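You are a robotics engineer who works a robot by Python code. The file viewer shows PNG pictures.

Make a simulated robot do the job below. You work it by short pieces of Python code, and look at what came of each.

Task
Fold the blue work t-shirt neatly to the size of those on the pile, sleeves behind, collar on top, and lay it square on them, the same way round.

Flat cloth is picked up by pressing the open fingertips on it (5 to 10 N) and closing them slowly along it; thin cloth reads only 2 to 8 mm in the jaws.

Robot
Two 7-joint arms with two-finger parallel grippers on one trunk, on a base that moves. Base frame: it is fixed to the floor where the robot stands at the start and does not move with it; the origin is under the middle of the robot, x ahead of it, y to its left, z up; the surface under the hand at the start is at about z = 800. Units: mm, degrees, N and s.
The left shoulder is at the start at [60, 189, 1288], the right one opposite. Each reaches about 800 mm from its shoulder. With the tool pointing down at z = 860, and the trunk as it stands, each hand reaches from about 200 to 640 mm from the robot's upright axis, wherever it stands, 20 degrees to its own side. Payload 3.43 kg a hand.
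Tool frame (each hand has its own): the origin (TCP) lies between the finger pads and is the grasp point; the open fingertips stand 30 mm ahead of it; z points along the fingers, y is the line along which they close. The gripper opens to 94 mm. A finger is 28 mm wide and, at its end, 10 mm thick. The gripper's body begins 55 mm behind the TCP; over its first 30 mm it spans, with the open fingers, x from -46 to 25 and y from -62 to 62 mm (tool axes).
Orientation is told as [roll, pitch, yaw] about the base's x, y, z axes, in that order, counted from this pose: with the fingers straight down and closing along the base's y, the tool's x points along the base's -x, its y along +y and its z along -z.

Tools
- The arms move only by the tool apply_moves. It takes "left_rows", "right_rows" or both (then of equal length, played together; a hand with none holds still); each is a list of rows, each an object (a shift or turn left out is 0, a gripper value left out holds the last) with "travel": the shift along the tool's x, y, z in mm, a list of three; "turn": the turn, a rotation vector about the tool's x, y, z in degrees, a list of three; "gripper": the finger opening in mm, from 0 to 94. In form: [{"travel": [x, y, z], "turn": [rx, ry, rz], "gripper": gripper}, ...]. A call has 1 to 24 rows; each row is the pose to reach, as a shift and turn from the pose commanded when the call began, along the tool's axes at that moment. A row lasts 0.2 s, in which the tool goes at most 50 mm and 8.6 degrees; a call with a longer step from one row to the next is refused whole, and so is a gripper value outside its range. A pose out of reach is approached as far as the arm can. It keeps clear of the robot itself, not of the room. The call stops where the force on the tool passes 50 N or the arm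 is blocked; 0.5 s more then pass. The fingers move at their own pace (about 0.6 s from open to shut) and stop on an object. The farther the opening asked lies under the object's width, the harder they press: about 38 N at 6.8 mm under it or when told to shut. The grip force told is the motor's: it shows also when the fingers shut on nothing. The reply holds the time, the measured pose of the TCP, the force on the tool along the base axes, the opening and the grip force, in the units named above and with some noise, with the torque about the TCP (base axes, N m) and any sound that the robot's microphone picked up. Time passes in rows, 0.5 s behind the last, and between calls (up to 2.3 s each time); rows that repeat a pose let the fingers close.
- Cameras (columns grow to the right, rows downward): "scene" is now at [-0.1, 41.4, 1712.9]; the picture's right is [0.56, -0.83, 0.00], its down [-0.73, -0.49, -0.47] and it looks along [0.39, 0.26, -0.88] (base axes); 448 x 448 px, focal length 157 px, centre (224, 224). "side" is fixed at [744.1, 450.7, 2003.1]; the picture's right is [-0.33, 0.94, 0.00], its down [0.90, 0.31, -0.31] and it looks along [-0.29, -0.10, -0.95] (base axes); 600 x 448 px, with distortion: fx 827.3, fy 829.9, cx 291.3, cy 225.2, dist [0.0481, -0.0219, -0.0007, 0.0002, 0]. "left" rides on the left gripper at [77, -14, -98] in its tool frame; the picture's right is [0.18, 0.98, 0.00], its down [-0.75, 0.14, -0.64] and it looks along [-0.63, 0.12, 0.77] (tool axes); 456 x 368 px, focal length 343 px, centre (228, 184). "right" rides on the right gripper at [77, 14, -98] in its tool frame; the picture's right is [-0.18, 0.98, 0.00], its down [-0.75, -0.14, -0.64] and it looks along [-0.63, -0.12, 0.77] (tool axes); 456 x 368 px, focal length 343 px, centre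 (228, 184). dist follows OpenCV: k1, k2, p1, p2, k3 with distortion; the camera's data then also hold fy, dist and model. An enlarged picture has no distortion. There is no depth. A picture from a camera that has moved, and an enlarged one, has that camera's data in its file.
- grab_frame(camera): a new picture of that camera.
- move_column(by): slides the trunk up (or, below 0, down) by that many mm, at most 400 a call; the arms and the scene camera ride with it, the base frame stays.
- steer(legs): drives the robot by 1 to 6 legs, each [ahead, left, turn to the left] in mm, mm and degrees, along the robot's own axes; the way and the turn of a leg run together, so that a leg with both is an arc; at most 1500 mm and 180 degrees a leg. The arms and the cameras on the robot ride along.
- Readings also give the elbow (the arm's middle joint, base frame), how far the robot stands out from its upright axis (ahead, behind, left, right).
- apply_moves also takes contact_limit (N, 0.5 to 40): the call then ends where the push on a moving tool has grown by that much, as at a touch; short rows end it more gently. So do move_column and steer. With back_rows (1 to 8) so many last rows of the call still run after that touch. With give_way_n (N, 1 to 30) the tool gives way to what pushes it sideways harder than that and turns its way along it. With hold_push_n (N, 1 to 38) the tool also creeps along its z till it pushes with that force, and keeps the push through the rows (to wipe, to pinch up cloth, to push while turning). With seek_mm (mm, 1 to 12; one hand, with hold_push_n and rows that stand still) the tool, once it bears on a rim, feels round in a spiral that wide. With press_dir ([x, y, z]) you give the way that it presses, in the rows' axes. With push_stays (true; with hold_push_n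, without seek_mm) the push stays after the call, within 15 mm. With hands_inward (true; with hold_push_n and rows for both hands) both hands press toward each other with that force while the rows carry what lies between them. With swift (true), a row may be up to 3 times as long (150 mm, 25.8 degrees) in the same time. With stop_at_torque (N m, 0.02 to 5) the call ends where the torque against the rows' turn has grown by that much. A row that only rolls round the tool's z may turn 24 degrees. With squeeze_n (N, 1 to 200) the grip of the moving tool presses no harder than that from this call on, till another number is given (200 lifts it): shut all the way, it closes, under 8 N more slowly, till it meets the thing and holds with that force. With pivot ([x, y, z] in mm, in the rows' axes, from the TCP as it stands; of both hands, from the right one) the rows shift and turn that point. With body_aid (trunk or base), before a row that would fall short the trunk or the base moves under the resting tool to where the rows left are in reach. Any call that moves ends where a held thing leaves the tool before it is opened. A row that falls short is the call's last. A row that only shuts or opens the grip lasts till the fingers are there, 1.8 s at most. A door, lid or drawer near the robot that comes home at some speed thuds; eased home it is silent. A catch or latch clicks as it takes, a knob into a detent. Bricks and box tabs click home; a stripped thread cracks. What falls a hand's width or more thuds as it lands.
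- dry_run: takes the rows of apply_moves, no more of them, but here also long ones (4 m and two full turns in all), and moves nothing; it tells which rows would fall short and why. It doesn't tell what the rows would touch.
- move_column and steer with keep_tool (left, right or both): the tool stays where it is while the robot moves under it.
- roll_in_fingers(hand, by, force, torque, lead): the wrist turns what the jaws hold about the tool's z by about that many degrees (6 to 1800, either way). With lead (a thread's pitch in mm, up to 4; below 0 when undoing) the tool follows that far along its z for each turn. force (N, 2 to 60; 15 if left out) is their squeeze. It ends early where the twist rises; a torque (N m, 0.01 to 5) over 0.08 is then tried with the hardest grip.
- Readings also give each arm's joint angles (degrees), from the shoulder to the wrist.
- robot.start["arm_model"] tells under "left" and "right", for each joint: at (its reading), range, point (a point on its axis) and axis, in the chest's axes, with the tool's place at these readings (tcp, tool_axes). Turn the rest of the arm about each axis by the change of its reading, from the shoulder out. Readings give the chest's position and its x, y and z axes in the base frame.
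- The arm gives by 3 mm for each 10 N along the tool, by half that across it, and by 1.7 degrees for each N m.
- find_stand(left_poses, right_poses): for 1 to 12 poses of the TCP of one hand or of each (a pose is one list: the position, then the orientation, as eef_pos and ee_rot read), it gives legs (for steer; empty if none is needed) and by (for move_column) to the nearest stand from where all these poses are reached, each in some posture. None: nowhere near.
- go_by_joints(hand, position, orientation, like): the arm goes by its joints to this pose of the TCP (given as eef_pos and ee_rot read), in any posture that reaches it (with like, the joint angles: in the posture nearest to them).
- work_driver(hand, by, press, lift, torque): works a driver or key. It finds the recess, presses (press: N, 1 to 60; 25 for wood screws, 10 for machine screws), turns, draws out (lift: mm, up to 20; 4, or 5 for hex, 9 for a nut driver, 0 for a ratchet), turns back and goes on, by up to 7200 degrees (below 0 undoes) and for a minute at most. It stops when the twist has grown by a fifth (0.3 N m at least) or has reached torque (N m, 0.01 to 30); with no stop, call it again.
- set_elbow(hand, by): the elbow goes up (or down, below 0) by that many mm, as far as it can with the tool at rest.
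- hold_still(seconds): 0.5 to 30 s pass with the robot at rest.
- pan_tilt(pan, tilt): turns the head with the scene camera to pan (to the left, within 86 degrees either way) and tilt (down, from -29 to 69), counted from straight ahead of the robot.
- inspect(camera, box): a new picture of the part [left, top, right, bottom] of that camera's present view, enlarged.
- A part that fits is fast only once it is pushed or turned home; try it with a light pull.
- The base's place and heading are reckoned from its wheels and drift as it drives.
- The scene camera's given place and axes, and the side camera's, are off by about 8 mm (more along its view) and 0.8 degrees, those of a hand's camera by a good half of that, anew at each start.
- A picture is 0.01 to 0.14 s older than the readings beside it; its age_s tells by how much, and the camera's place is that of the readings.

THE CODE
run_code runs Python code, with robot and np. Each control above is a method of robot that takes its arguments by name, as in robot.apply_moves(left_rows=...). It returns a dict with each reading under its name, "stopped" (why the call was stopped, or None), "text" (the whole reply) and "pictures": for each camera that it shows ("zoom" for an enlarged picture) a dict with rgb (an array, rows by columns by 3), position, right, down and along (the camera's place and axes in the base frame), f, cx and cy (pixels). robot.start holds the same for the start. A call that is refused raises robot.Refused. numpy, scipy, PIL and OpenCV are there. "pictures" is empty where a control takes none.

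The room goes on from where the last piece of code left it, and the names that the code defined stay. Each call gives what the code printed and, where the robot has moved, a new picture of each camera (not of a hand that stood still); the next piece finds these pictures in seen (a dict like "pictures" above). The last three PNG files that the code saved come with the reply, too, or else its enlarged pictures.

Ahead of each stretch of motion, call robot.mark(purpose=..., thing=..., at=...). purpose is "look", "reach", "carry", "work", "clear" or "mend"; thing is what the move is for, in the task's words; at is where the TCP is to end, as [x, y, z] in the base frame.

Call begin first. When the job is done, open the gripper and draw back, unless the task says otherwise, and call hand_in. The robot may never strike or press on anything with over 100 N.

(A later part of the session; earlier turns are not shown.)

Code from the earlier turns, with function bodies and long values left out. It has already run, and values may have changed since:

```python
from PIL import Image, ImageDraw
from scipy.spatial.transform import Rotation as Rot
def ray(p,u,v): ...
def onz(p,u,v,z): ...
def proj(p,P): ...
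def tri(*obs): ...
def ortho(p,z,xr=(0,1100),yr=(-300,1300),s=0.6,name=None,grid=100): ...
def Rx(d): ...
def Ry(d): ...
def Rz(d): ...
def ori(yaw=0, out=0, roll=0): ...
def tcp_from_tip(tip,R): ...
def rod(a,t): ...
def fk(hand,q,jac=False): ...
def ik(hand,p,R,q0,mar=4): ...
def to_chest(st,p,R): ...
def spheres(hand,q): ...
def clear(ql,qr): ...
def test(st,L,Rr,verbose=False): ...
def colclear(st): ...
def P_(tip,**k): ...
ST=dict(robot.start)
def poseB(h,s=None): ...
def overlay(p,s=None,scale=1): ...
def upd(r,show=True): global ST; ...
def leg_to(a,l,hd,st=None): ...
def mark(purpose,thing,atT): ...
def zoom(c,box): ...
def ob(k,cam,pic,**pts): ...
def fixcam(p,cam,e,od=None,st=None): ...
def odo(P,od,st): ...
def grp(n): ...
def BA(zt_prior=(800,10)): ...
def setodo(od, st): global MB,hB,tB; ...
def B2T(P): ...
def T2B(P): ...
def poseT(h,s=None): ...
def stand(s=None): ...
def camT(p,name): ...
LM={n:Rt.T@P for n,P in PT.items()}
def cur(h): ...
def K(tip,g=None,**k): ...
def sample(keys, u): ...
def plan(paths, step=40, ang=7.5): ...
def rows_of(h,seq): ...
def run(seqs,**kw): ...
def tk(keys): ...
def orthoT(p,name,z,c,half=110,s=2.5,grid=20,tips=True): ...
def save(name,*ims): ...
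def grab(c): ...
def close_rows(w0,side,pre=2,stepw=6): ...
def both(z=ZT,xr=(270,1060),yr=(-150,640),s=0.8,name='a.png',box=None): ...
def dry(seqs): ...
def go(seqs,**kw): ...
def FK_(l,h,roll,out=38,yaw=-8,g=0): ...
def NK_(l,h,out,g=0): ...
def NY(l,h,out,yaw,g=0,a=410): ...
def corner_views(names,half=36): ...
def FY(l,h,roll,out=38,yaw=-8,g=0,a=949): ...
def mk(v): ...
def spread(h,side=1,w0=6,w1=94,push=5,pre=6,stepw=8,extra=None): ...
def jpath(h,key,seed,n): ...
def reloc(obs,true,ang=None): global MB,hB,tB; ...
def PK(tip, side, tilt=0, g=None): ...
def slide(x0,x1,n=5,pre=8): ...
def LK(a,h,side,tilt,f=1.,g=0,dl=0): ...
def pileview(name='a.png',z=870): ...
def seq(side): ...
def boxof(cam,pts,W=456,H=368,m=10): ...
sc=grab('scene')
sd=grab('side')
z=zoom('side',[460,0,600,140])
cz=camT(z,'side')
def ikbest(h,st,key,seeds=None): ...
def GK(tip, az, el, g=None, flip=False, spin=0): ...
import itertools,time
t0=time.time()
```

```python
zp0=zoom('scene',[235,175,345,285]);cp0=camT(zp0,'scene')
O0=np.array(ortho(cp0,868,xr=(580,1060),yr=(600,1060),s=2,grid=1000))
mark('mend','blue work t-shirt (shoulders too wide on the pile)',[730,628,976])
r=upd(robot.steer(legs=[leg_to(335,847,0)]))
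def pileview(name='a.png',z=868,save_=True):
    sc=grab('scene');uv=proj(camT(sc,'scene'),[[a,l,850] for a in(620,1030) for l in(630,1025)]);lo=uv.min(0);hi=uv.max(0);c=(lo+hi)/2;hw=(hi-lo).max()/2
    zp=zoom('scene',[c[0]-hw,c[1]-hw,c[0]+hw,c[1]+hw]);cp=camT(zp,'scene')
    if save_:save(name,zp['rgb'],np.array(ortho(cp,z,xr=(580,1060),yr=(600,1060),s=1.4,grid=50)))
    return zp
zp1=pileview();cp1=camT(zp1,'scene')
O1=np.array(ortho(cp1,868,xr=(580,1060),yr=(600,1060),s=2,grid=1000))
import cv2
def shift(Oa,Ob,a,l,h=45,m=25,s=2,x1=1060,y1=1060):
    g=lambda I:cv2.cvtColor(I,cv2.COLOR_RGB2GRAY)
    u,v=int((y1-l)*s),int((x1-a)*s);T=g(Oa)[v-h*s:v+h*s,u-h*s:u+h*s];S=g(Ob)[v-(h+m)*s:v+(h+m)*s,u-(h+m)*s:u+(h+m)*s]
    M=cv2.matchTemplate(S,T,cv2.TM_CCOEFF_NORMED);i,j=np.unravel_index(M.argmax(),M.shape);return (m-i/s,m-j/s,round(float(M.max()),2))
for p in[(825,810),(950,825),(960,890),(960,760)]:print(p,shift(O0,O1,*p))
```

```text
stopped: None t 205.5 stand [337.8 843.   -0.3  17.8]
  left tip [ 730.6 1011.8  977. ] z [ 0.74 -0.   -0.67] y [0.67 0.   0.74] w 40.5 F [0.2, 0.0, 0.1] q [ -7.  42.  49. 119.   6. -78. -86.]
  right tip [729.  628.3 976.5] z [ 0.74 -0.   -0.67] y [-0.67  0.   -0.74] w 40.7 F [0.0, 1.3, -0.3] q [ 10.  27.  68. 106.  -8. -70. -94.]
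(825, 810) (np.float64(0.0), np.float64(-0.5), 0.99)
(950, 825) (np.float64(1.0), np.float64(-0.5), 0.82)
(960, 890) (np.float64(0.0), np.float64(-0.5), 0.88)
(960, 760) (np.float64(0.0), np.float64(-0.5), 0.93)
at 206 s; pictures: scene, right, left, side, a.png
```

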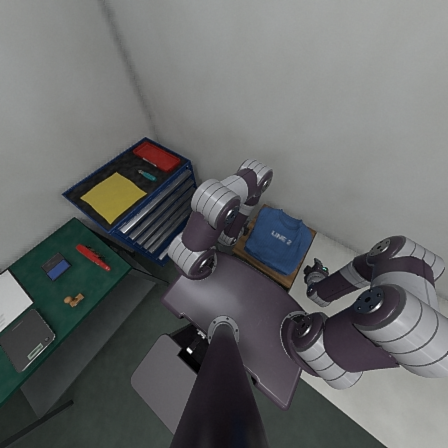

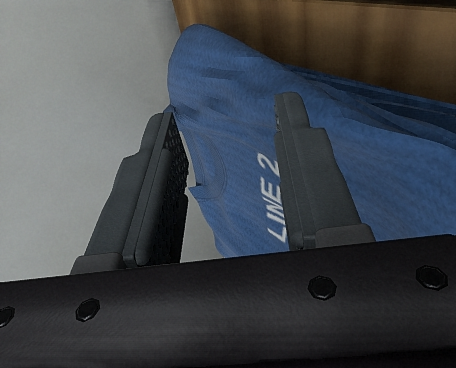

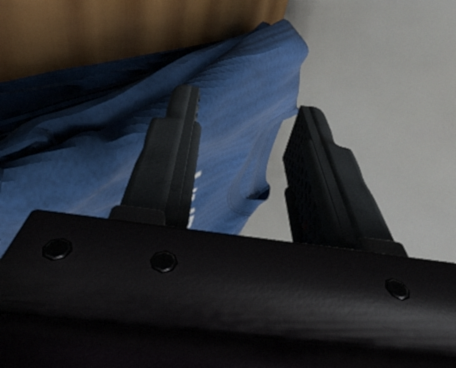

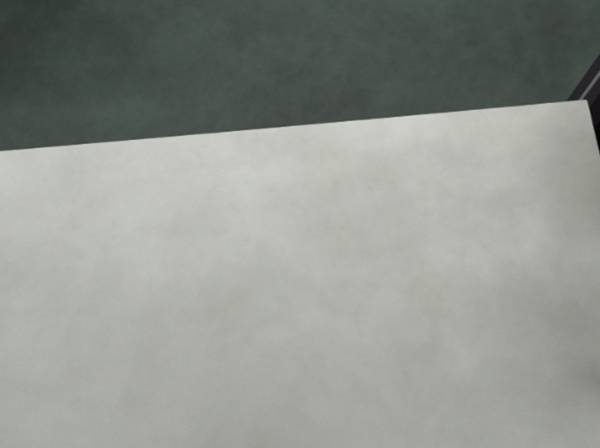

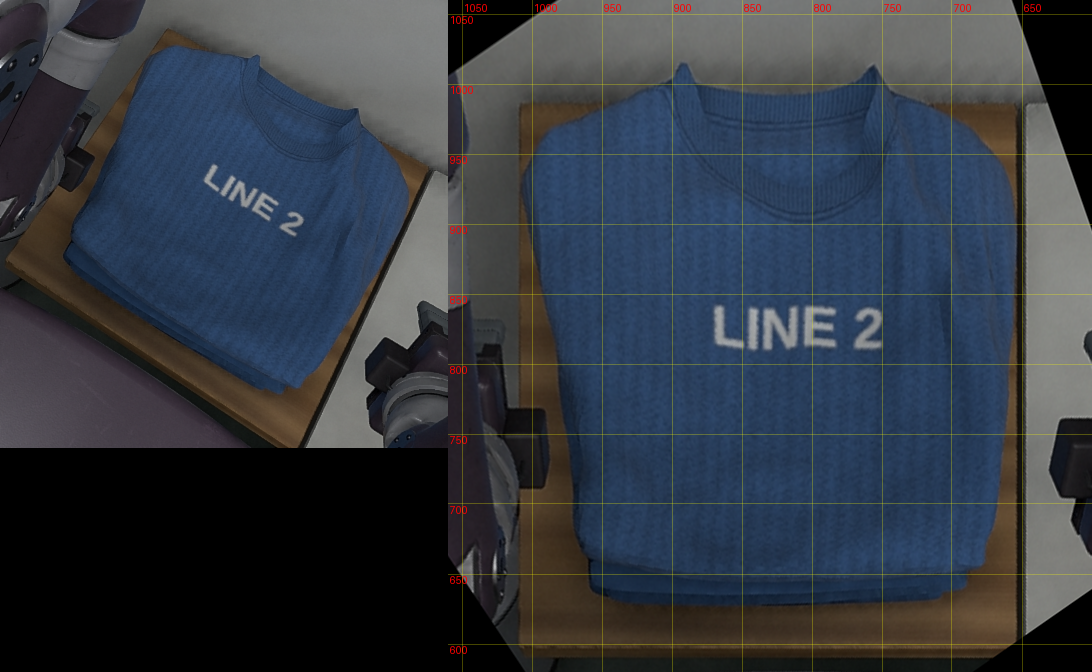

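```python
st=stand().copy();st[3]-=130
LO=dict(yaw=-28,out=28)
AZ,EL=76,17
Ls=[K([918,750,935],40,**LO),K([925,745,872],40,**LO),K([925,745,885],0,**LO),K([925,760,925],0,**LO),K([925,775,948],0,**LO),K([925,775,948],0,**LO),K([925,742,880],0,**LO)]
Rs=[GK([890,605,880],AZ,EL,60,True),GK([890,605,880],AZ,EL,60,True),GK([905,678,862],AZ,EL,60,True),GK([905,695,888],AZ,EL,0,True),GK([905,750,888],AZ,EL,0,True),GK([890,640,895],AZ,EL,20,True),GK([890,640,895],AZ,EL,20,True)]
ql=np.array([-28,60,20,60,0,20,0.]);qr=np.array([15,70,19,62,-100,-79,-61.])
for kl,kr in zip(Ls,Rs):
    ql,el=ik('left',*to_chest(st,*tk([kl])[0]),ql);qr,er=ik('right',*to_chest(st,*tk([kr])[0]),qr)
    S=spheres('right',qr);Sw=(Rz(st[2])@S[:,:3].T).T+[st[0],st[1],1288+st[3]]
    print(ql.round(),round(el),qr.round(),round(er),np.round(clear(ql,qr)),'lowest',(Sw[:,2]-S[:,3]).min().round(),'farthest',(Sw[:,0]+S[:,3]).max().round())
up=np.array([0,0,130.])
sl=jpath('left',(Ls[0][0]+up,Ls[0][1],40),[-28,60,20,60,0,20,0.],20)
sr=jpath('right',(Rs[0][0]+up,Rs[0][1],60),[15,70,19,62,-100,-79,-61.],20)
for a,b in zip(sl,sr):print(a[0].round(),a[1][:,2].round(2),b[0].round(),b[1][:,2].round(2))
def steps(h,seq):
    c=[cur(h)]+list(seq)
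    return max(np.linalg.norm(tcp_from_tip(*b[:2])-tcp_from_tip(*a[:2])) for a,b in zip(c,c[1:])),max(np.degrees(Rot.from_matrix(b[1]@a[1].T).magnitude()) for a,b in zip(c,c[1:]))
print(steps('left',sl),steps('right',sr))
dry(dict(left=sl,right=sr))
```

```text
[-28.  45.  23.  70.  -0.  15.   0.] 0 [  31.   87.    9.   44. -114.  -88.  -52.] 0 [121. 183.] lowest 839.0 farthest 963.0
[-28.  55.  23.  63.  -1.  11.   1.] 0 [  31.   87.    9.   44. -114.  -88.  -52.] 0 [104. 183.] lowest 839.0 farthest 963.0
[-28.  53.  23.  64.  -1.  12.   1.] 0 [  23.   85.   12.   47. -107.  -81.  -55.] 0 [ 37. 181.] lowest 821.0 farthest 978.0
[-27.  46.  23.  69.   3.  14.  -3.] 0 [  21.   78.   15.   54. -105.  -79.  -57.] 0 [ 40. 190.] lowest 847.0 farthest 978.0
[-25.  42.  23.  71.   5.  15.  -7.] 0 [ 15.  74.  19.  58. -99. -75. -60.] 0 [ 23. 193.] lowest 847.0 farthest 978.0
[-25.  42.  23.  71.   5.  15.  -7.] 0 [  27.   79.   14.   52. -111.  -84.  -56.] 0 [111. 190.] lowest 854.0 farthest 963.0
[-28.  54.  22.  64.  -1.  12.   2.] 0 [  27.   79.   14.   52. -111.  -84.  -56.] 0 [ 67. 190.] lowest 854.0 farthest 963.0
left [-28.  45.  23.  70.  -0.  15.   0.] 0.2
right [  31.   87.    9.   44. -114.  -88.  -52.] 0.1
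[ 744. 1002.  971.] [ 0.73 -0.02 -0.68] [760. 636. 983.] [ 0.79  0.06 -0.61]
[758. 991. 966.] [ 0.72 -0.04 -0.7 ] [789. 644. 990.] [ 0.83  0.13 -0.55]
[771. 980. 962.] [ 0.7  -0.06 -0.71] [815. 650. 999.] [ 0.85  0.19 -0.49]
[785. 968. 959.] [ 0.69 -0.07 -0.72] [ 839.  656. 1008.] [ 0.87  0.26 -0.42]
[798. 956. 958.] [ 0.67 -0.09 -0.73] [ 859.  661. 1017.] [ 0.88  0.32 -0.36]
[810. 943. 957.] [ 0.66 -0.11 -0.74] [ 877.  665. 1026.] [ 0.87  0.39 -0.3 ]
[823. 930. 958.] [ 0.64 -0.12 -0.76] [ 892.  668. 1034.] [ 0.86  0.45 -0.24]
[834. 917. 960.] [ 0.63 -0.14 -0.77] [ 904.  671. 1042.] [ 0.84  0.51 -0.2 ]
[846. 903. 963.] [ 0.61 -0.15 -0.78] [ 913.  672. 1048.] [ 0.81  0.57 -0.15]
[856. 889. 967.] [ 0.59 -0.16 -0.79] [ 920.  673. 1053.] [ 0.77  0.63 -0.12]
[866. 875. 972.] [ 0.57 -0.18 -0.8 ] [ 924.  672. 1056.] [ 0.73  0.68 -0.09]
[875. 861. 979.] [ 0.56 -0.19 -0.81] [ 926.  670. 1058.] [ 0.68  0.73 -0.08]
[884. 847. 986.] [ 0.54 -0.2  -0.82] [ 927.  668. 1058.] [ 0.63  0.78 -0.07]
[891. 832. 995.] [ 0.52 -0.2  -0.83] [ 925.  663. 1056.] [ 0.57  0.82 -0.08]
[ 898.  818. 1004.] [ 0.5  -0.21 -0.84] [ 922.  658. 1052.] [ 0.51  0.85 -0.09]
[ 904.  804. 1014.] [ 0.48 -0.21 -0.85] [ 918.  650. 1046.] [ 0.46  0.88 -0.11]
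[ 909.  790. 1026.] [ 0.47 -0.22 -0.86] [ 912.  642. 1039.] [ 0.4   0.91 -0.15]
[ 913.  776. 1038.] [ 0.45 -0.22 -0.87] [ 905.  631. 1031.] [ 0.34  0.92 -0.19]
[ 916.  763. 1051.] [ 0.43 -0.22 -0.87] [ 898.  619. 1021.] [ 0.29  0.93 -0.24]
[ 918.  750. 1065.] [ 0.41 -0.22 -0.88] [ 890.  605. 1010.] [ 0.23  0.93 -0.29]
(np.float64(19.32465250728498), np.float64(4.153281778476857)) (np.float64(30.91763079695019), np.float64(5.672327858434779))
20 rows; every row is in reach
at 206 s; pictures: scene, side
```

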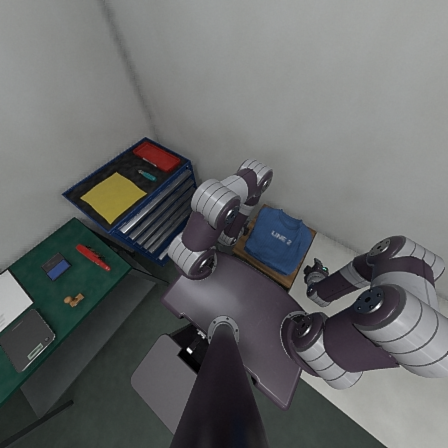

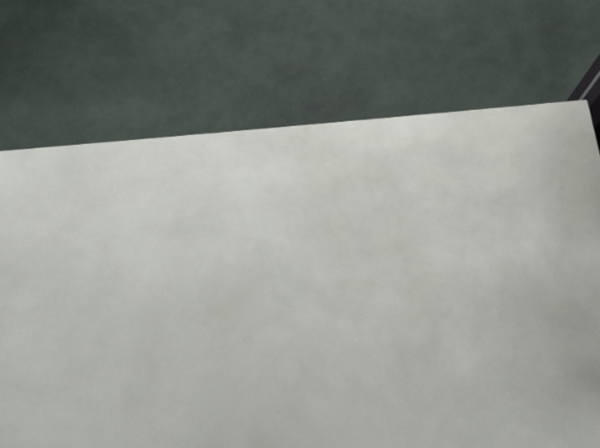

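```python
sl=jpath('left',(Ls[0][0]+up,Ls[0][1],40),[-28,60,20,60,0,20,0.],16)
sr=jpath('right',(Rs[0][0]+up,Rs[0][1],60),[15,70,19,62,-100,-79,-61.],16)
print(steps('left',sl),steps('right',sr))
mark('mend','blue work t-shirt (right shoulder fold)',[890,605,880])
r=go(dict(left=sl,right=sr))
if r and not r['stopped']:
    r=upd(robot.move_column(by=-130))
    pileview()
```

```text
left [-28.  45.  23.  70.  -0.  15.   0.] 0.2
right [  31.   87.    9.   44. -114.  -88.  -52.] 0.1
(np.float64(24.126744184218197), np.float64(5.183020774538636)) (np.float64(38.32665557014982), np.float64(7.071577821237379))
16 rows; every row is in reach
stopped: None t 209.9 stand [337.7 843.   -0.3  17.7]
  left tip [ 917.7  750.9 1064.3] z [ 0.41 -0.22 -0.88] y [0.47 0.88 0.  ] w 40.5 F [0.6, 0.6, 0.4] q [-28.  51.   8.  80.  -1.  13.   1.]
  right tip [ 890.1  605.3 1010.2] z [ 0.23  0.93 -0.29] y [-0.07 -0.28 -0.96] w 58.3 F [0.1, 0.5, 0.5] q [  31.   83.   20.   34. -114.  -89.  -50.]
stopped: None t 212.0 stand [ 337.7  843.    -0.3 -111.4]
  left tip [917.2 751.2 935.4] z [ 0.41 -0.22 -0.88] y [0.47 0.88 0.  ] w 40.5 F [0.6, 0.4, 0.2] q [-28.  51.   9.  79.  -0.  13.   1.]
  right tip [890.5 605.9 881.1] z [ 0.23  0.93 -0.29] y [-0.07 -0.28 -0.96] w 58.3 F [0.1, 0.5, 0.6] q [  31.   83.   20.   34. -114.  -89.  -49.]
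at 212 s; pictures: scene, right, left, side, a.png
```

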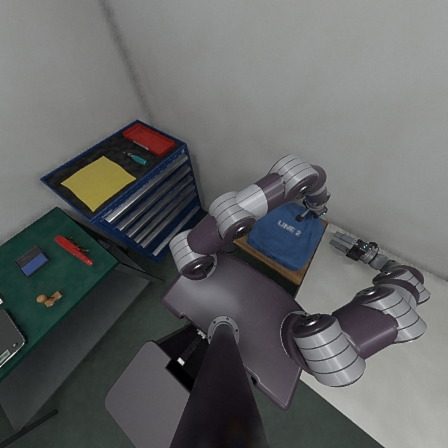

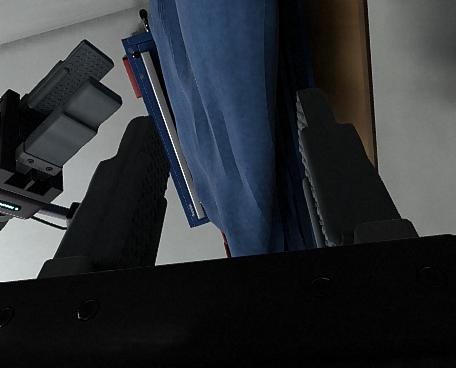

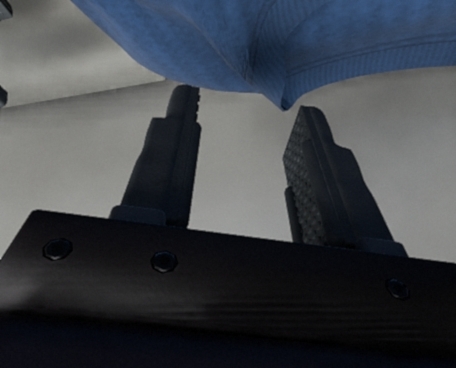

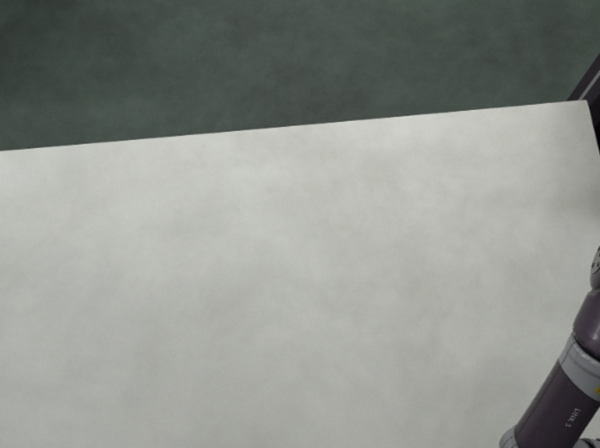

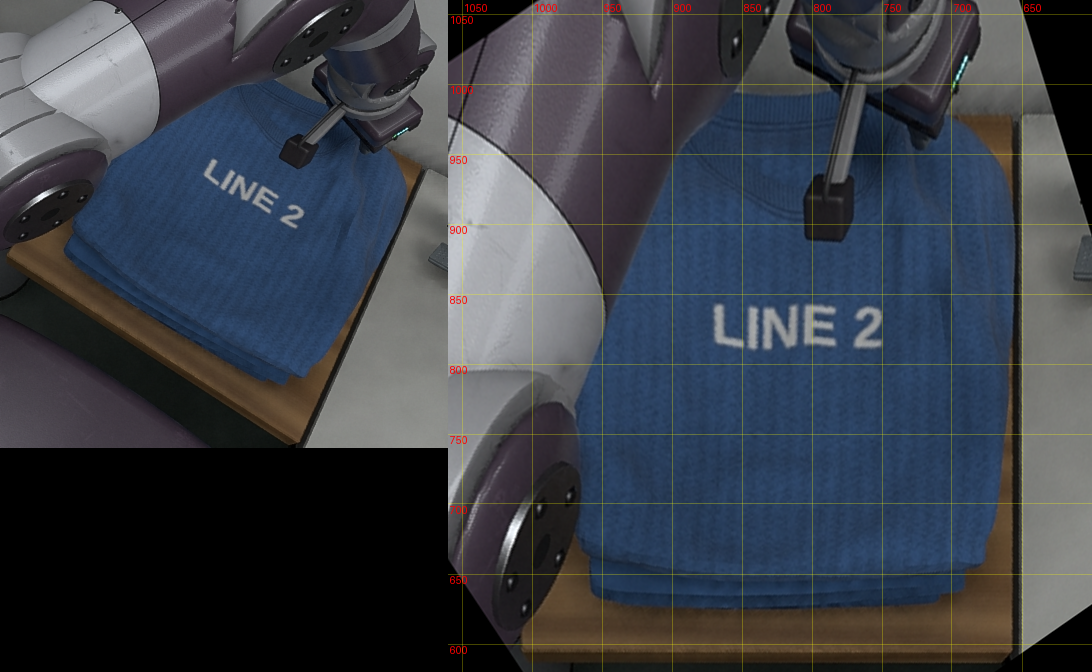

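```python
def elev(cam,l,ar=(700,1020),zr=(790,980),s=3,grid=20,fromright=True):
    A,Z=np.meshgrid(np.arange(ar[0],ar[1],1/s),np.arange(zr[1],zr[0],-1/s))
    uv=proj(cam,np.stack([A,np.full_like(A,l),Z],-1)).astype(np.float32)
    I=Image.fromarray(cv2.remap(bright(cam['rgb']),uv[...,0]-0.5,uv[...,1]-0.5,cv2.INTER_CUBIC));D=ImageDraw.Draw(I)
    for a in range(-(-ar[0]//grid)*grid,ar[1],grid):
        D.line([((a-ar[0])*s,0),((a-ar[0])*s,6)],fill=(255,255,0));D.text(((a-ar[0])*s+2,8),str(a),fill=(255,0,0))
        for z in range(-(-zr[0]//grid)*grid,zr[1],grid):D.ellipse([(a-ar[0])*s-1,(zr[1]-z)*s-1,(a-ar[0])*s+1,(zr[1]-z)*s+1],fill=(255,255,0))
    for z in range(-(-zr[0]//grid)*grid,zr[1],grid):D.text((2,(zr[1]-z)*s-5),str(z),fill=(255,0,0))
    return np.array(I)
def bright(I,g=0.65):return (255*(I/255.)**g).astype(np.uint8)
pr=grab('right');cr=camT(pr,'right');print(cr['position'])
save('a.png',elev(cr,660))
z=zoom('right',[120,0,380,260]);save('b.png',np.rot90(bright(z['rgb']),-1))
pl=grab('left');save('c.png',orthoT(pl,'left',874,(950,750),half=90,s=3))
```

```text
[929.48 464.5  904.15]
at 212 s; pictures: a.png, b.png, c.png
```

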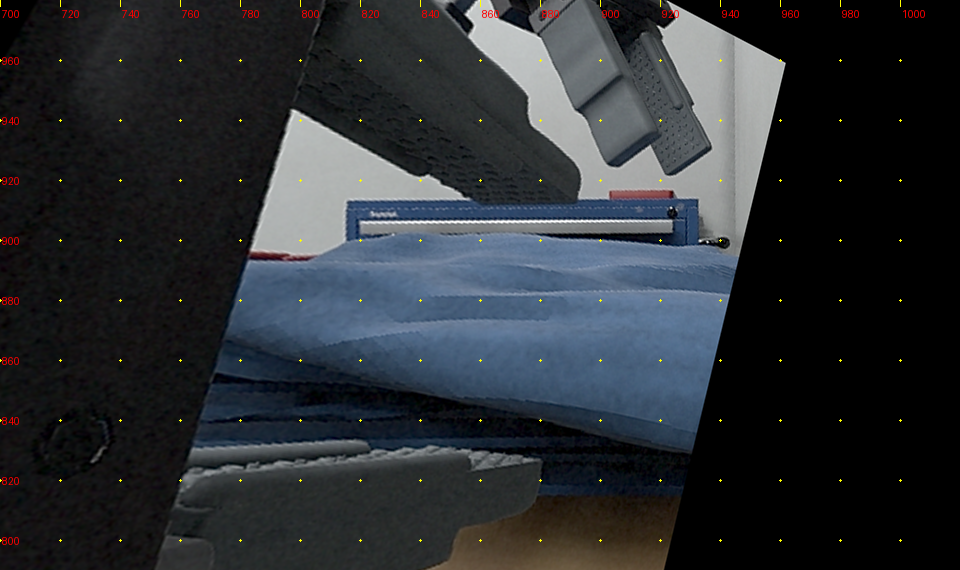

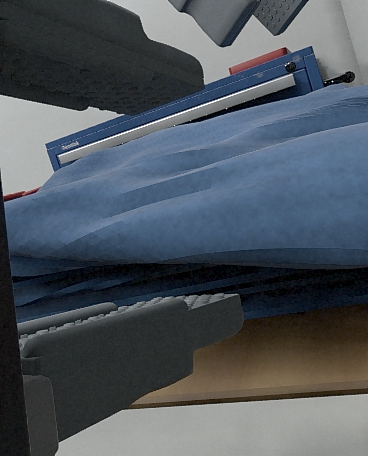

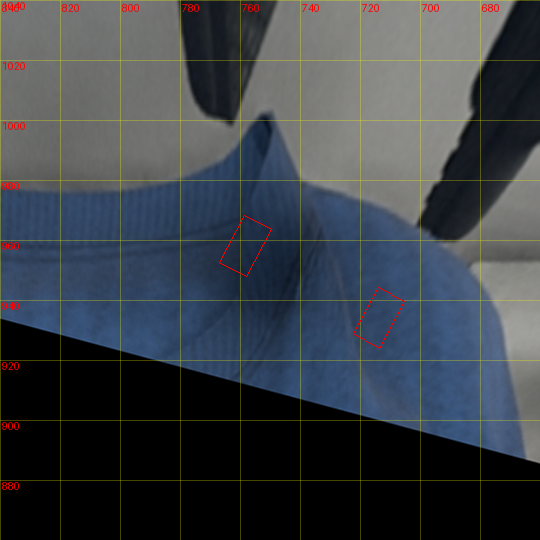

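```python
mark('mend','blue work t-shirt (top layer at the right shoulder)',[893,746,900])
r=go(plan(dict(left=[K([903,740,900],40,**LO),K([906,738,880],40,**LO)],right=[GK([893,620,866],AZ,EL,64,True),GK([896,630,858],AZ,EL,64,True)]),step=20))
def down(h):return [round(float(v),3) for v in cur(h)[1].T@np.array([0,0,-1.])]
r=upd(robot.apply_moves(left_rows=close_rows(40,0,pre=8),hold_push_n=3,press_dir=down('left')))
t=cur('left')[0]
r=go(plan(dict(left=[K([t[0],t[1]+2,897],0,**LO)]),step=12))
pr=grab('right');cr=camT(pr,'right');save('b.png',elev(cr,665));pileview()
```

```text
4 rows; every row is in reach
stopped: None t 213.3 stand [ 337.7  843.    -0.3 -111.3]
  left tip [906.2 737.3 878.8] z [ 0.41 -0.22 -0.88] y [0.47 0.88 0.  ] w 40.5 F [0.2, 0.1, 0.8] q [-31.  57.  12.  75. -11.   8.  13.]
  right tip [896.  629.3 856.9] z [ 0.23  0.93 -0.29] y [-0.07 -0.28 -0.96] w 64.4 F [-0.1, 0.6, 0.8] q [  29.   88.   19.   31. -112.  -87.  -50.]
stopped: None t 216.8 stand [ 337.7  843.1   -0.3 -111.3]
  left tip [906.6 737.7 869.4] z [ 0.41 -0.22 -0.88] y [ 0.47  0.88 -0.  ] w 3.1 F [0.4, 0.9, 2.7] q [-30.  58.  12.  74. -10.   7.  13.]
  right tip [895.9 629.4 856.8] z [ 0.23  0.93 -0.29] y [-0.07 -0.28 -0.96] w 64.4 F [0.0, 0.6, 0.9] q [  29.   88.   19.   31. -112.  -87.  -50.]
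3 rows; every row is in reach
stopped: None t 217.9 stand [ 337.7  843.    -0.3 -111.4]
  left tip [906.7 739.6 896.1] z [ 0.41 -0.22 -0.88] y [0.47 0.88 0.  ] w 3.1 F [0.4, 0.2, 0.0] q [-30.  55.  12.  77.  -7.   9.   9.]
  right tip [895.9 629.3 856.9] z [ 0.23  0.93 -0.29] y [-0.07 -0.28 -0.96] w 64.4 F [0.0, 0.7, 0.8] q [  29.   88.   19.   31. -112.  -87.  -50.]
at 218 s; pictures: scene, right, left, side, b.png, a.png
```

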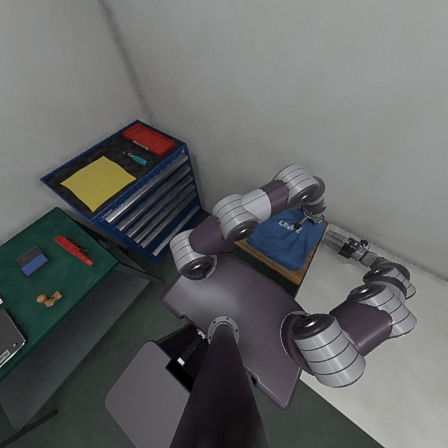

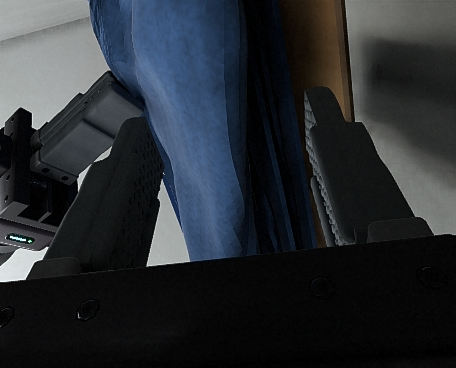

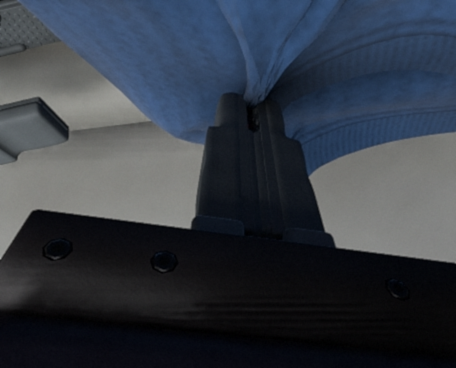

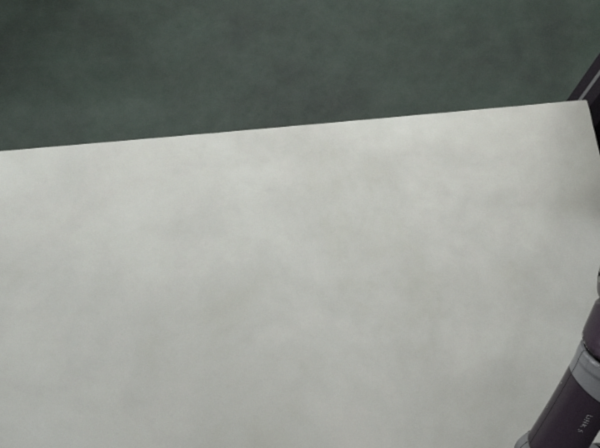

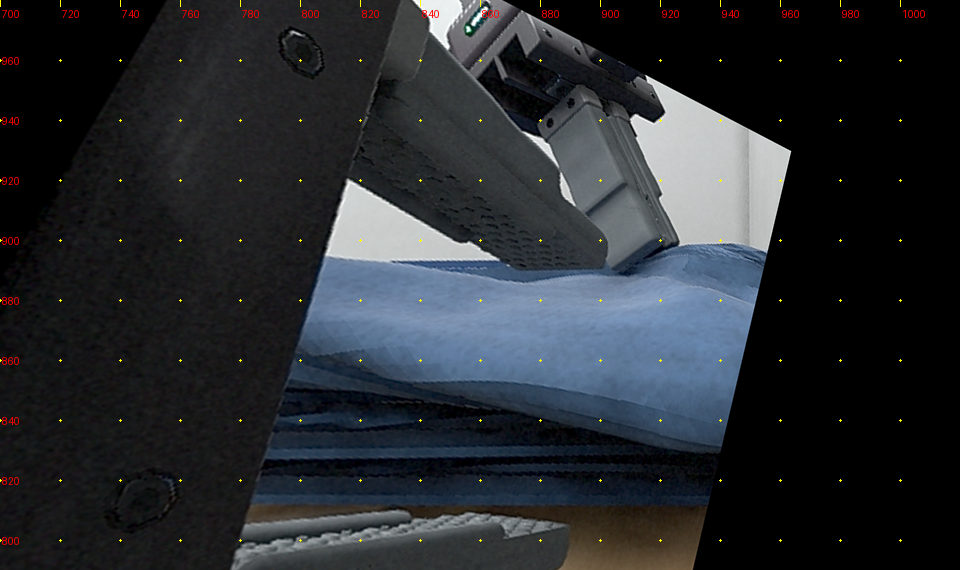

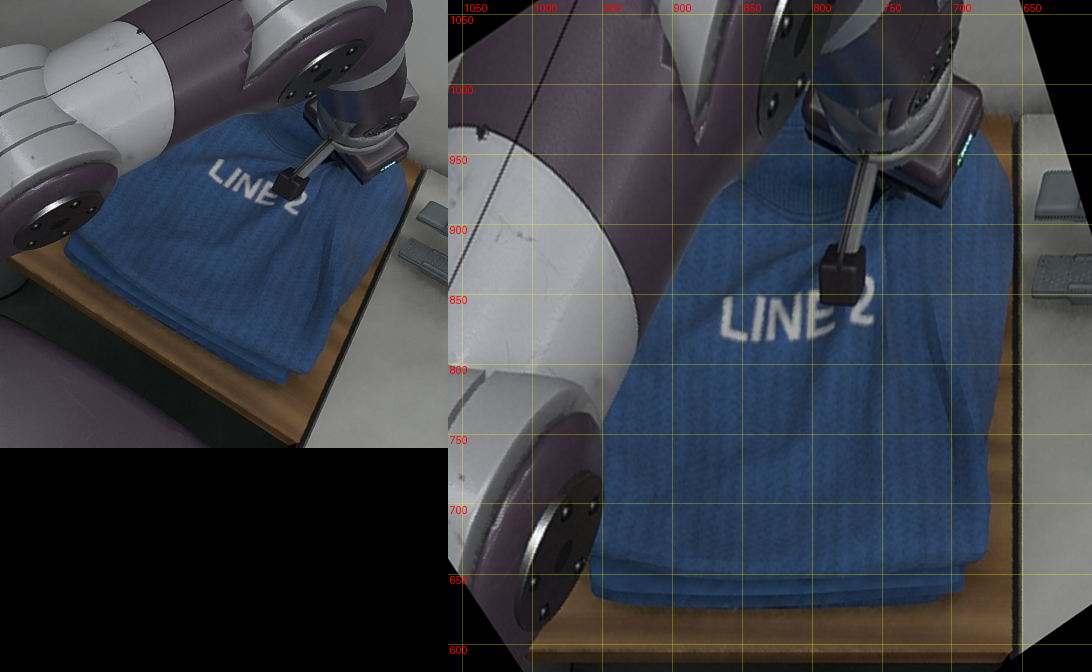

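```python
mark('mend','blue work t-shirt (overhanging right fold)',[898,649,885])
seq=[GK([901,652,857],AZ,EL,64,True),GK([906,674,857],AZ,EL,64,True),GK([906,676,860],AZ,EL,56,True),GK([906,676,866],AZ,EL,42,True),GK([906,676,872],AZ,EL,28,True),GK([906,677,876],AZ,EL,14,True)]+[GK([906,677,877],AZ,EL,0,True)]*2
r=go(dict(right=seq))
pr=grab('right');cr=camT(pr,'right');save('b.png',elev(cr,675));pileview()
```

```text
8 rows; every row is in reach
stopped: None t 220.0 stand [ 337.7  843.    -0.3 -111.4]
  left tip [905.9 739.8 895.8] z [ 0.41 -0.22 -0.88] y [0.47 0.88 0.  ] w 3.1 F [0.1, 0.3, 0.1] q [-30.  54.  12.  77.  -8.   9.  10.]
  right tip [906.2 677.8 876.6] z [ 0.23  0.93 -0.3 ] y [-0.08 -0.29 -0.95] w 8.5 F [-0.2, 0.7, 0.4] q [  23.   78.   26.   39. -108.  -82.  -52.]
at 221 s; pictures: scene, right, side, b.png, a.png
```

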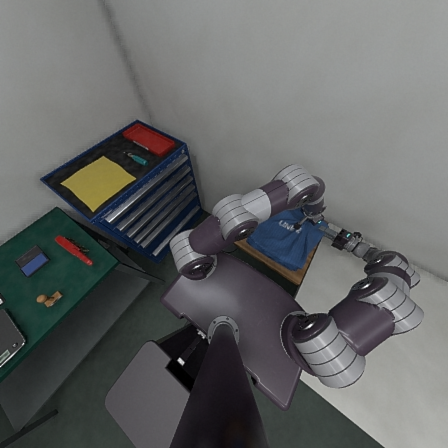

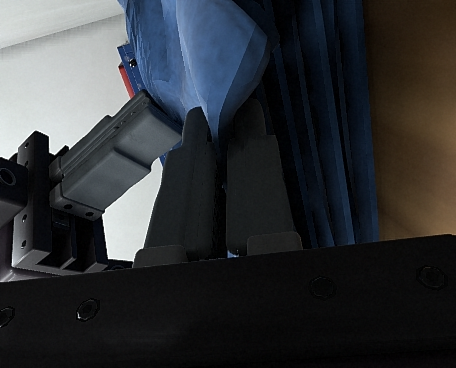

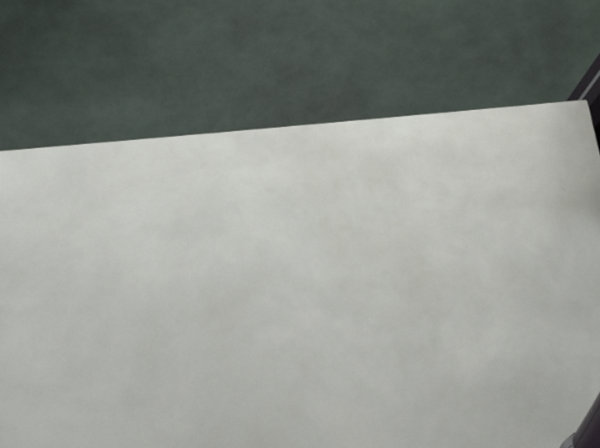

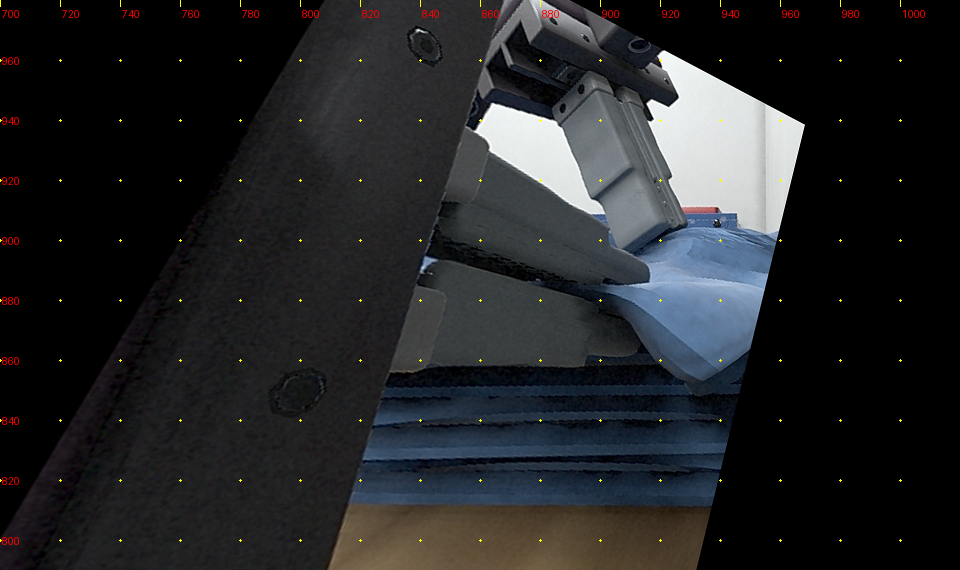

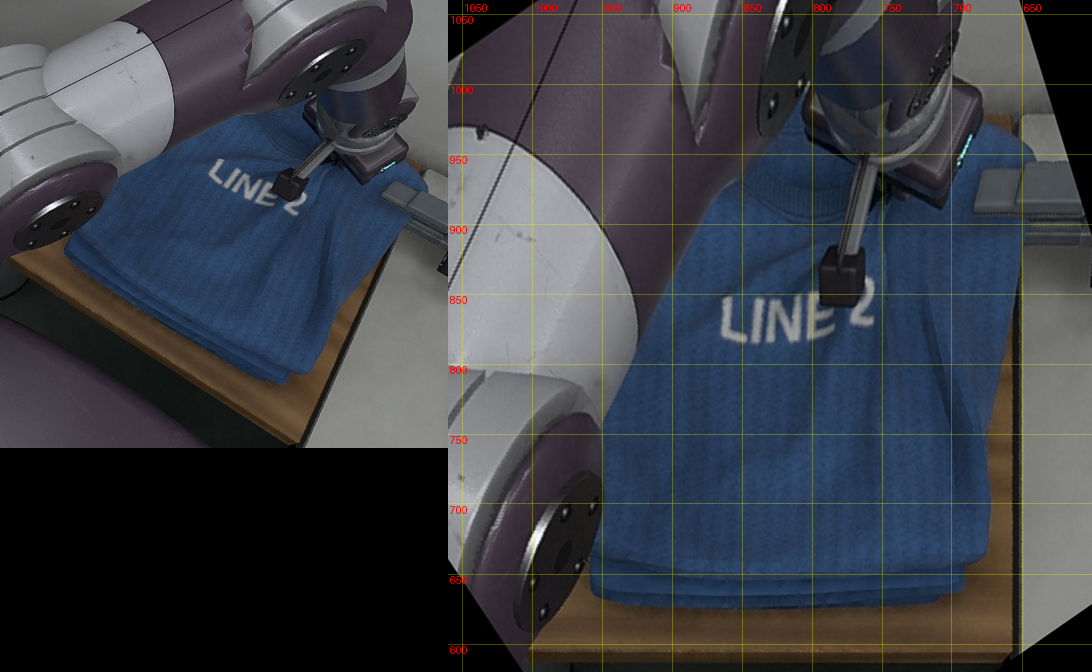

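```python
z=zoom('right',[130,0,330,200]);z2=zoom('scene',[300,205,350,255]);z3=grab('left')
save('a.png',np.rot90(bright(z['rgb']),-1),bright(z2['rgb']),bright(z3['rgb']))
print(ST['right_grip_force'],ST['left_grip_force'])
```

```text
31.3 37.8
at 223 s; pictures: a.png
```

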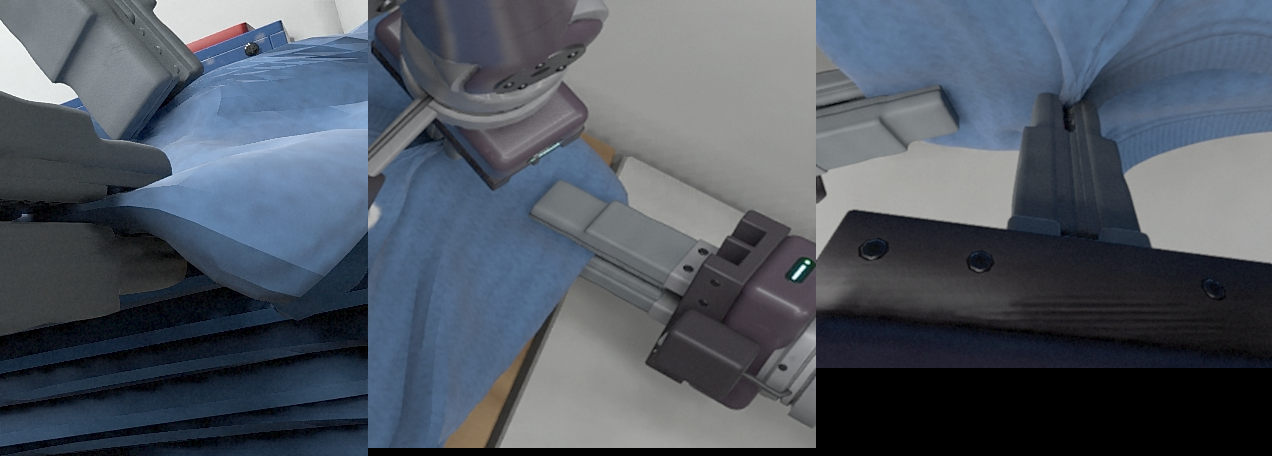

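```python
def chk(seqs):
    st=stand();q={h:np.array(ST[h+'_joint angles']) for h in('left','right')};n=len(next(iter(seqs.values())));o=[]
    for i in range(n):
        for h in seqs:q[h],e=ik(h,*to_chest(st,*tk([seqs[h][i]])[0]),q[h])
        o.append(round(clear(q['left'],q['right'])[0]))
    return o
full=plan(dict(left=[K([906,762,932],0,**LO),K([906,788,947],0,**LO)],right=[GK([906,718,891],AZ,EL,0,True),GK([906,770,891],AZ,EL,0,True)]),step=10)
print(chk(full))
mark('mend','blue work t-shirt (right fold fed under)',[899,742,900])
r=go(plan(dict(left=[K([906,764,934],0,**LO)],right=[GK([906,724,891],AZ,EL,0,True)]),step=10))
pr=grab('right');cr=camT(pr,'right');save('b.png',elev(cr,720));pileview()
```

```text
[31, 29, 28, 27, 26, 24, 22, 21, 20, 19, 19]
5 rows; every row is in reach
stopped: None t 224.7 stand [ 337.7  843.    -0.3 -111.3]
  left tip [906.1 763.8 933.7] z [ 0.41 -0.22 -0.88] y [ 0.47  0.88 -0.  ] w 3.1 F [0.5, 0.6, 0.2] q [-28.  48.  11.  83.   2.  10.  -3.]
  right tip [906.  722.7 890.9] z [ 0.23  0.93 -0.29] y [-0.07 -0.28 -0.96] w 8.5 F [0.2, 0.1, 0.4] q [  18.   70.   31.   44. -103.  -78.  -55.]
at 225 s; pictures: scene, right, left, side, b.png, a.png
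```

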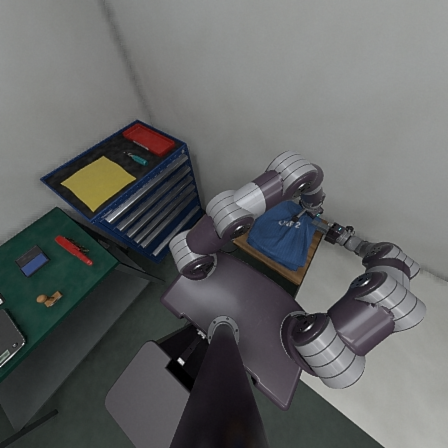

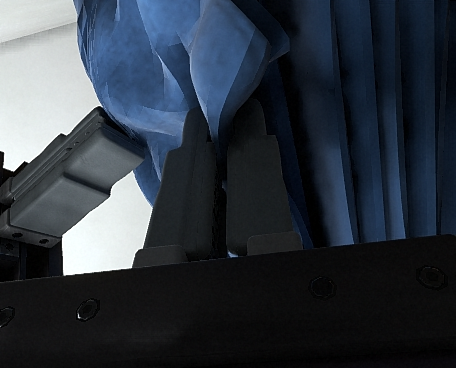

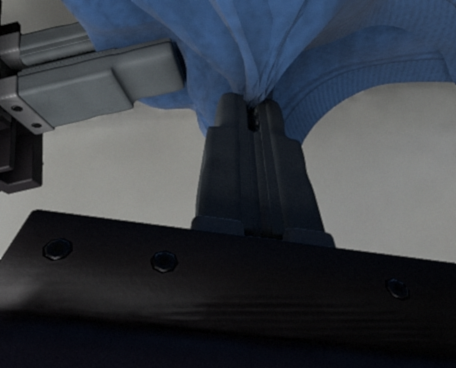

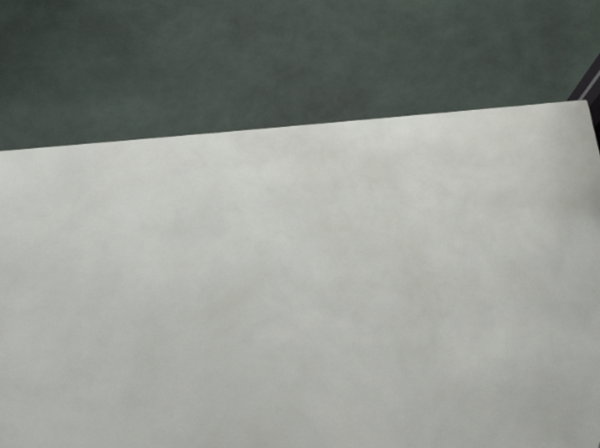

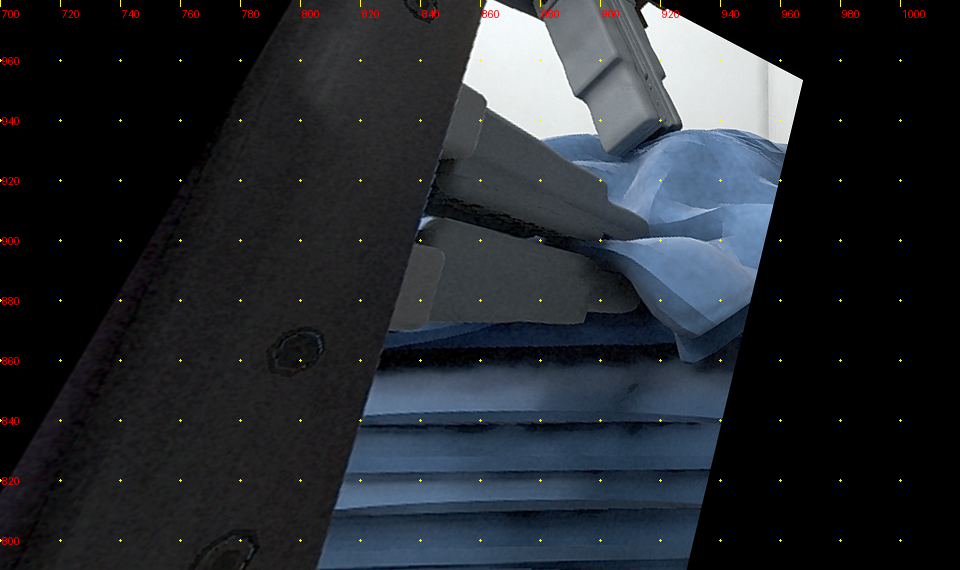

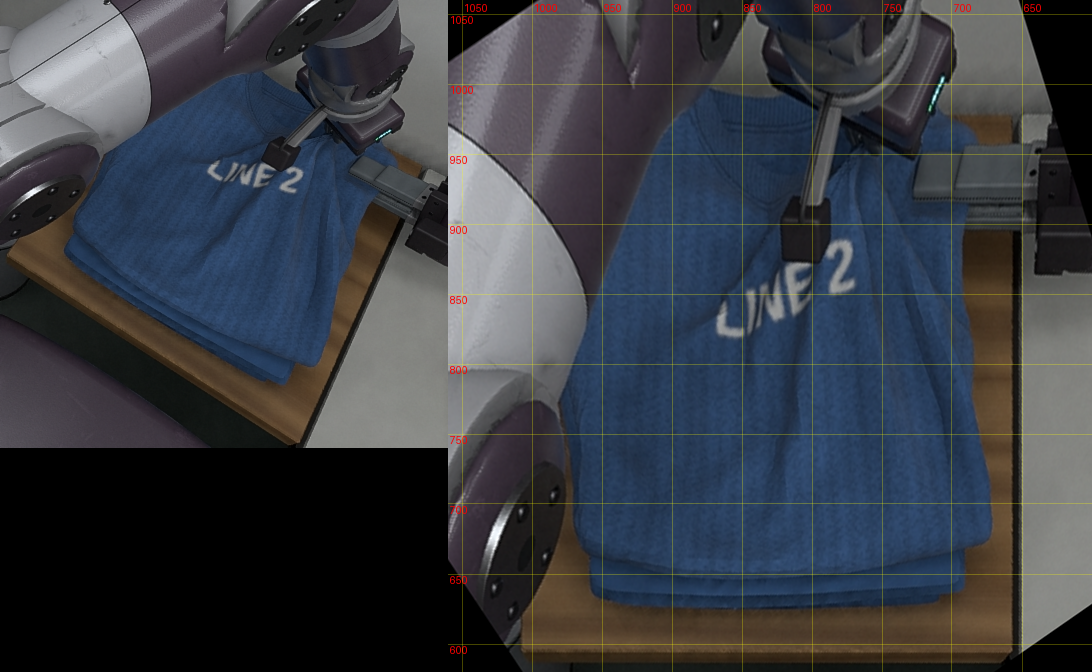

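```python
r=go(plan(dict(left=[K([891,786,944],0,**LO)],right=[GK([897,772,891],AZ,EL,0,True)]),step=10))
pr=grab('right');cr=camT(pr,'right');save('b.png',elev(cr,765));pileview()
```

```text
6 rows; every row is in reach
stopped: None t 227.6 stand [ 337.7  843.    -0.3 -111.3]
  left tip [891.2 785.8 944.9] z [ 0.42 -0.22 -0.88] y [0.47 0.88 0.  ] w 3.1 F [0.4, 0.1, 0.4] q [-26.  42.  13.  89.   7.   7.  -9.]
  right tip [897.1 772.1 891.1] z [ 0.23  0.93 -0.29] y [-0.07 -0.28 -0.96] w 8.5 F [0.2, 0.0, 1.0] q [ 13.  66.  36.  49. -98. -75. -59.]
at 228 s; pictures: scene, right, left, side, b.png, a.png
```

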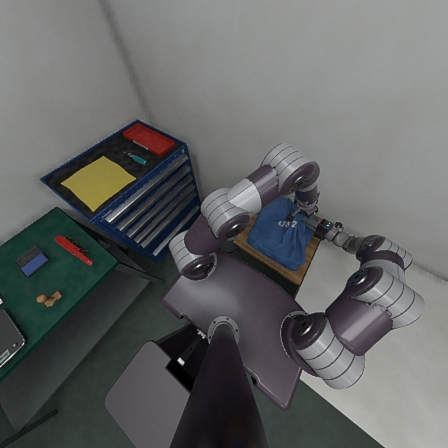

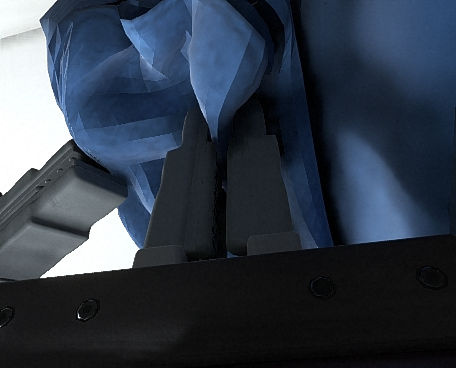

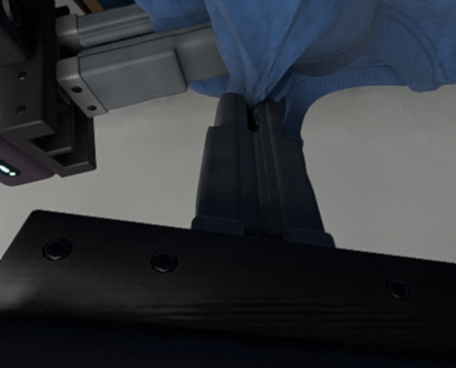

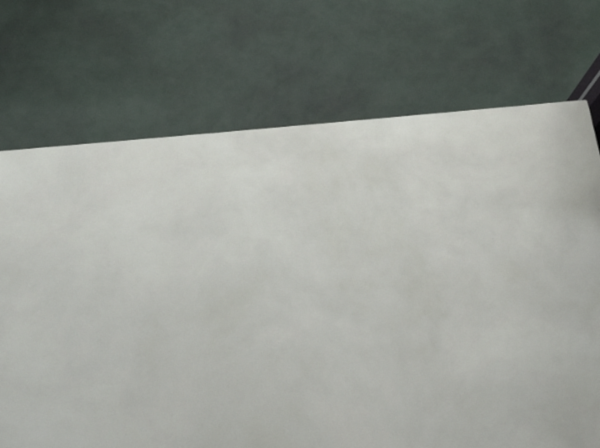

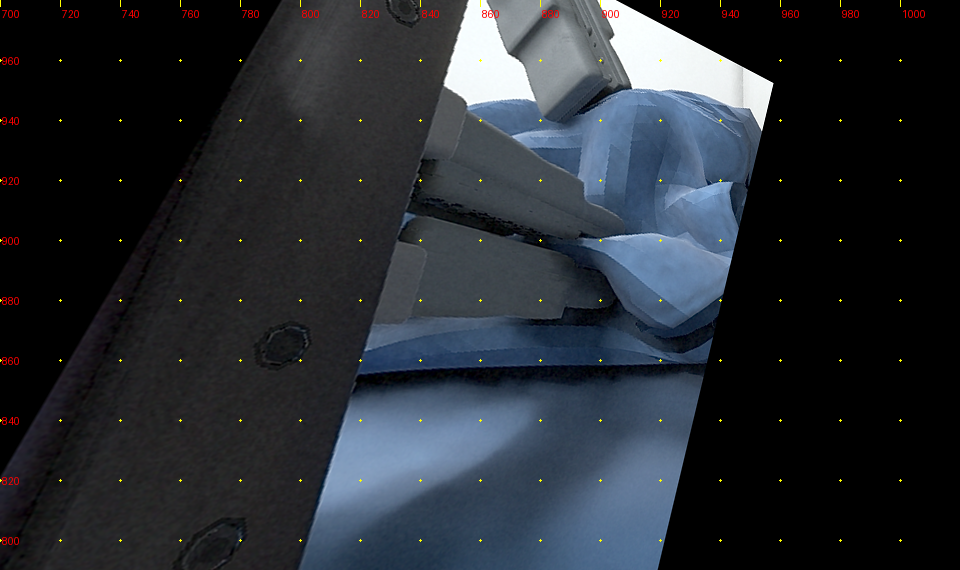

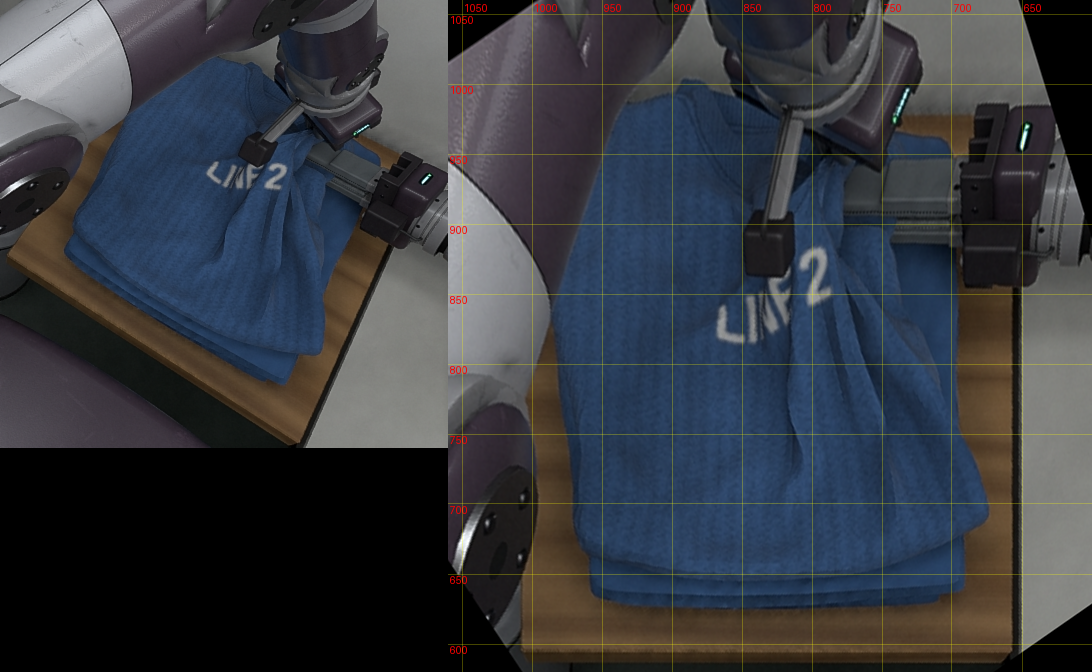

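```python
print(stand(), cur('left')[0], cur('right')[0])
sc=grab('scene');uv=proj(camT(sc,'scene'),[830,730,870]);z2=zoom('scene',[uv[0]-38,uv[1]-38,uv[0]+38,uv[1]+38])
z=zoom('right',[130,0,390,260]);z3=zoom('left',[60,0,300,160])
save('a.png',np.array(Image.fromarray(bright(z2['rgb'])).resize((896,896),Image.LANCZOS)))
save('b.png',np.rot90(bright(z['rgb'],0.5),-1),bright(z3['rgb'],0.55))
```

```text
[ 337.66  843.     -0.31 -111.3 ] [891.17 785.76 944.86] [897.13 772.09 891.13]
at 228 s; pictures: a.png, b.png
```

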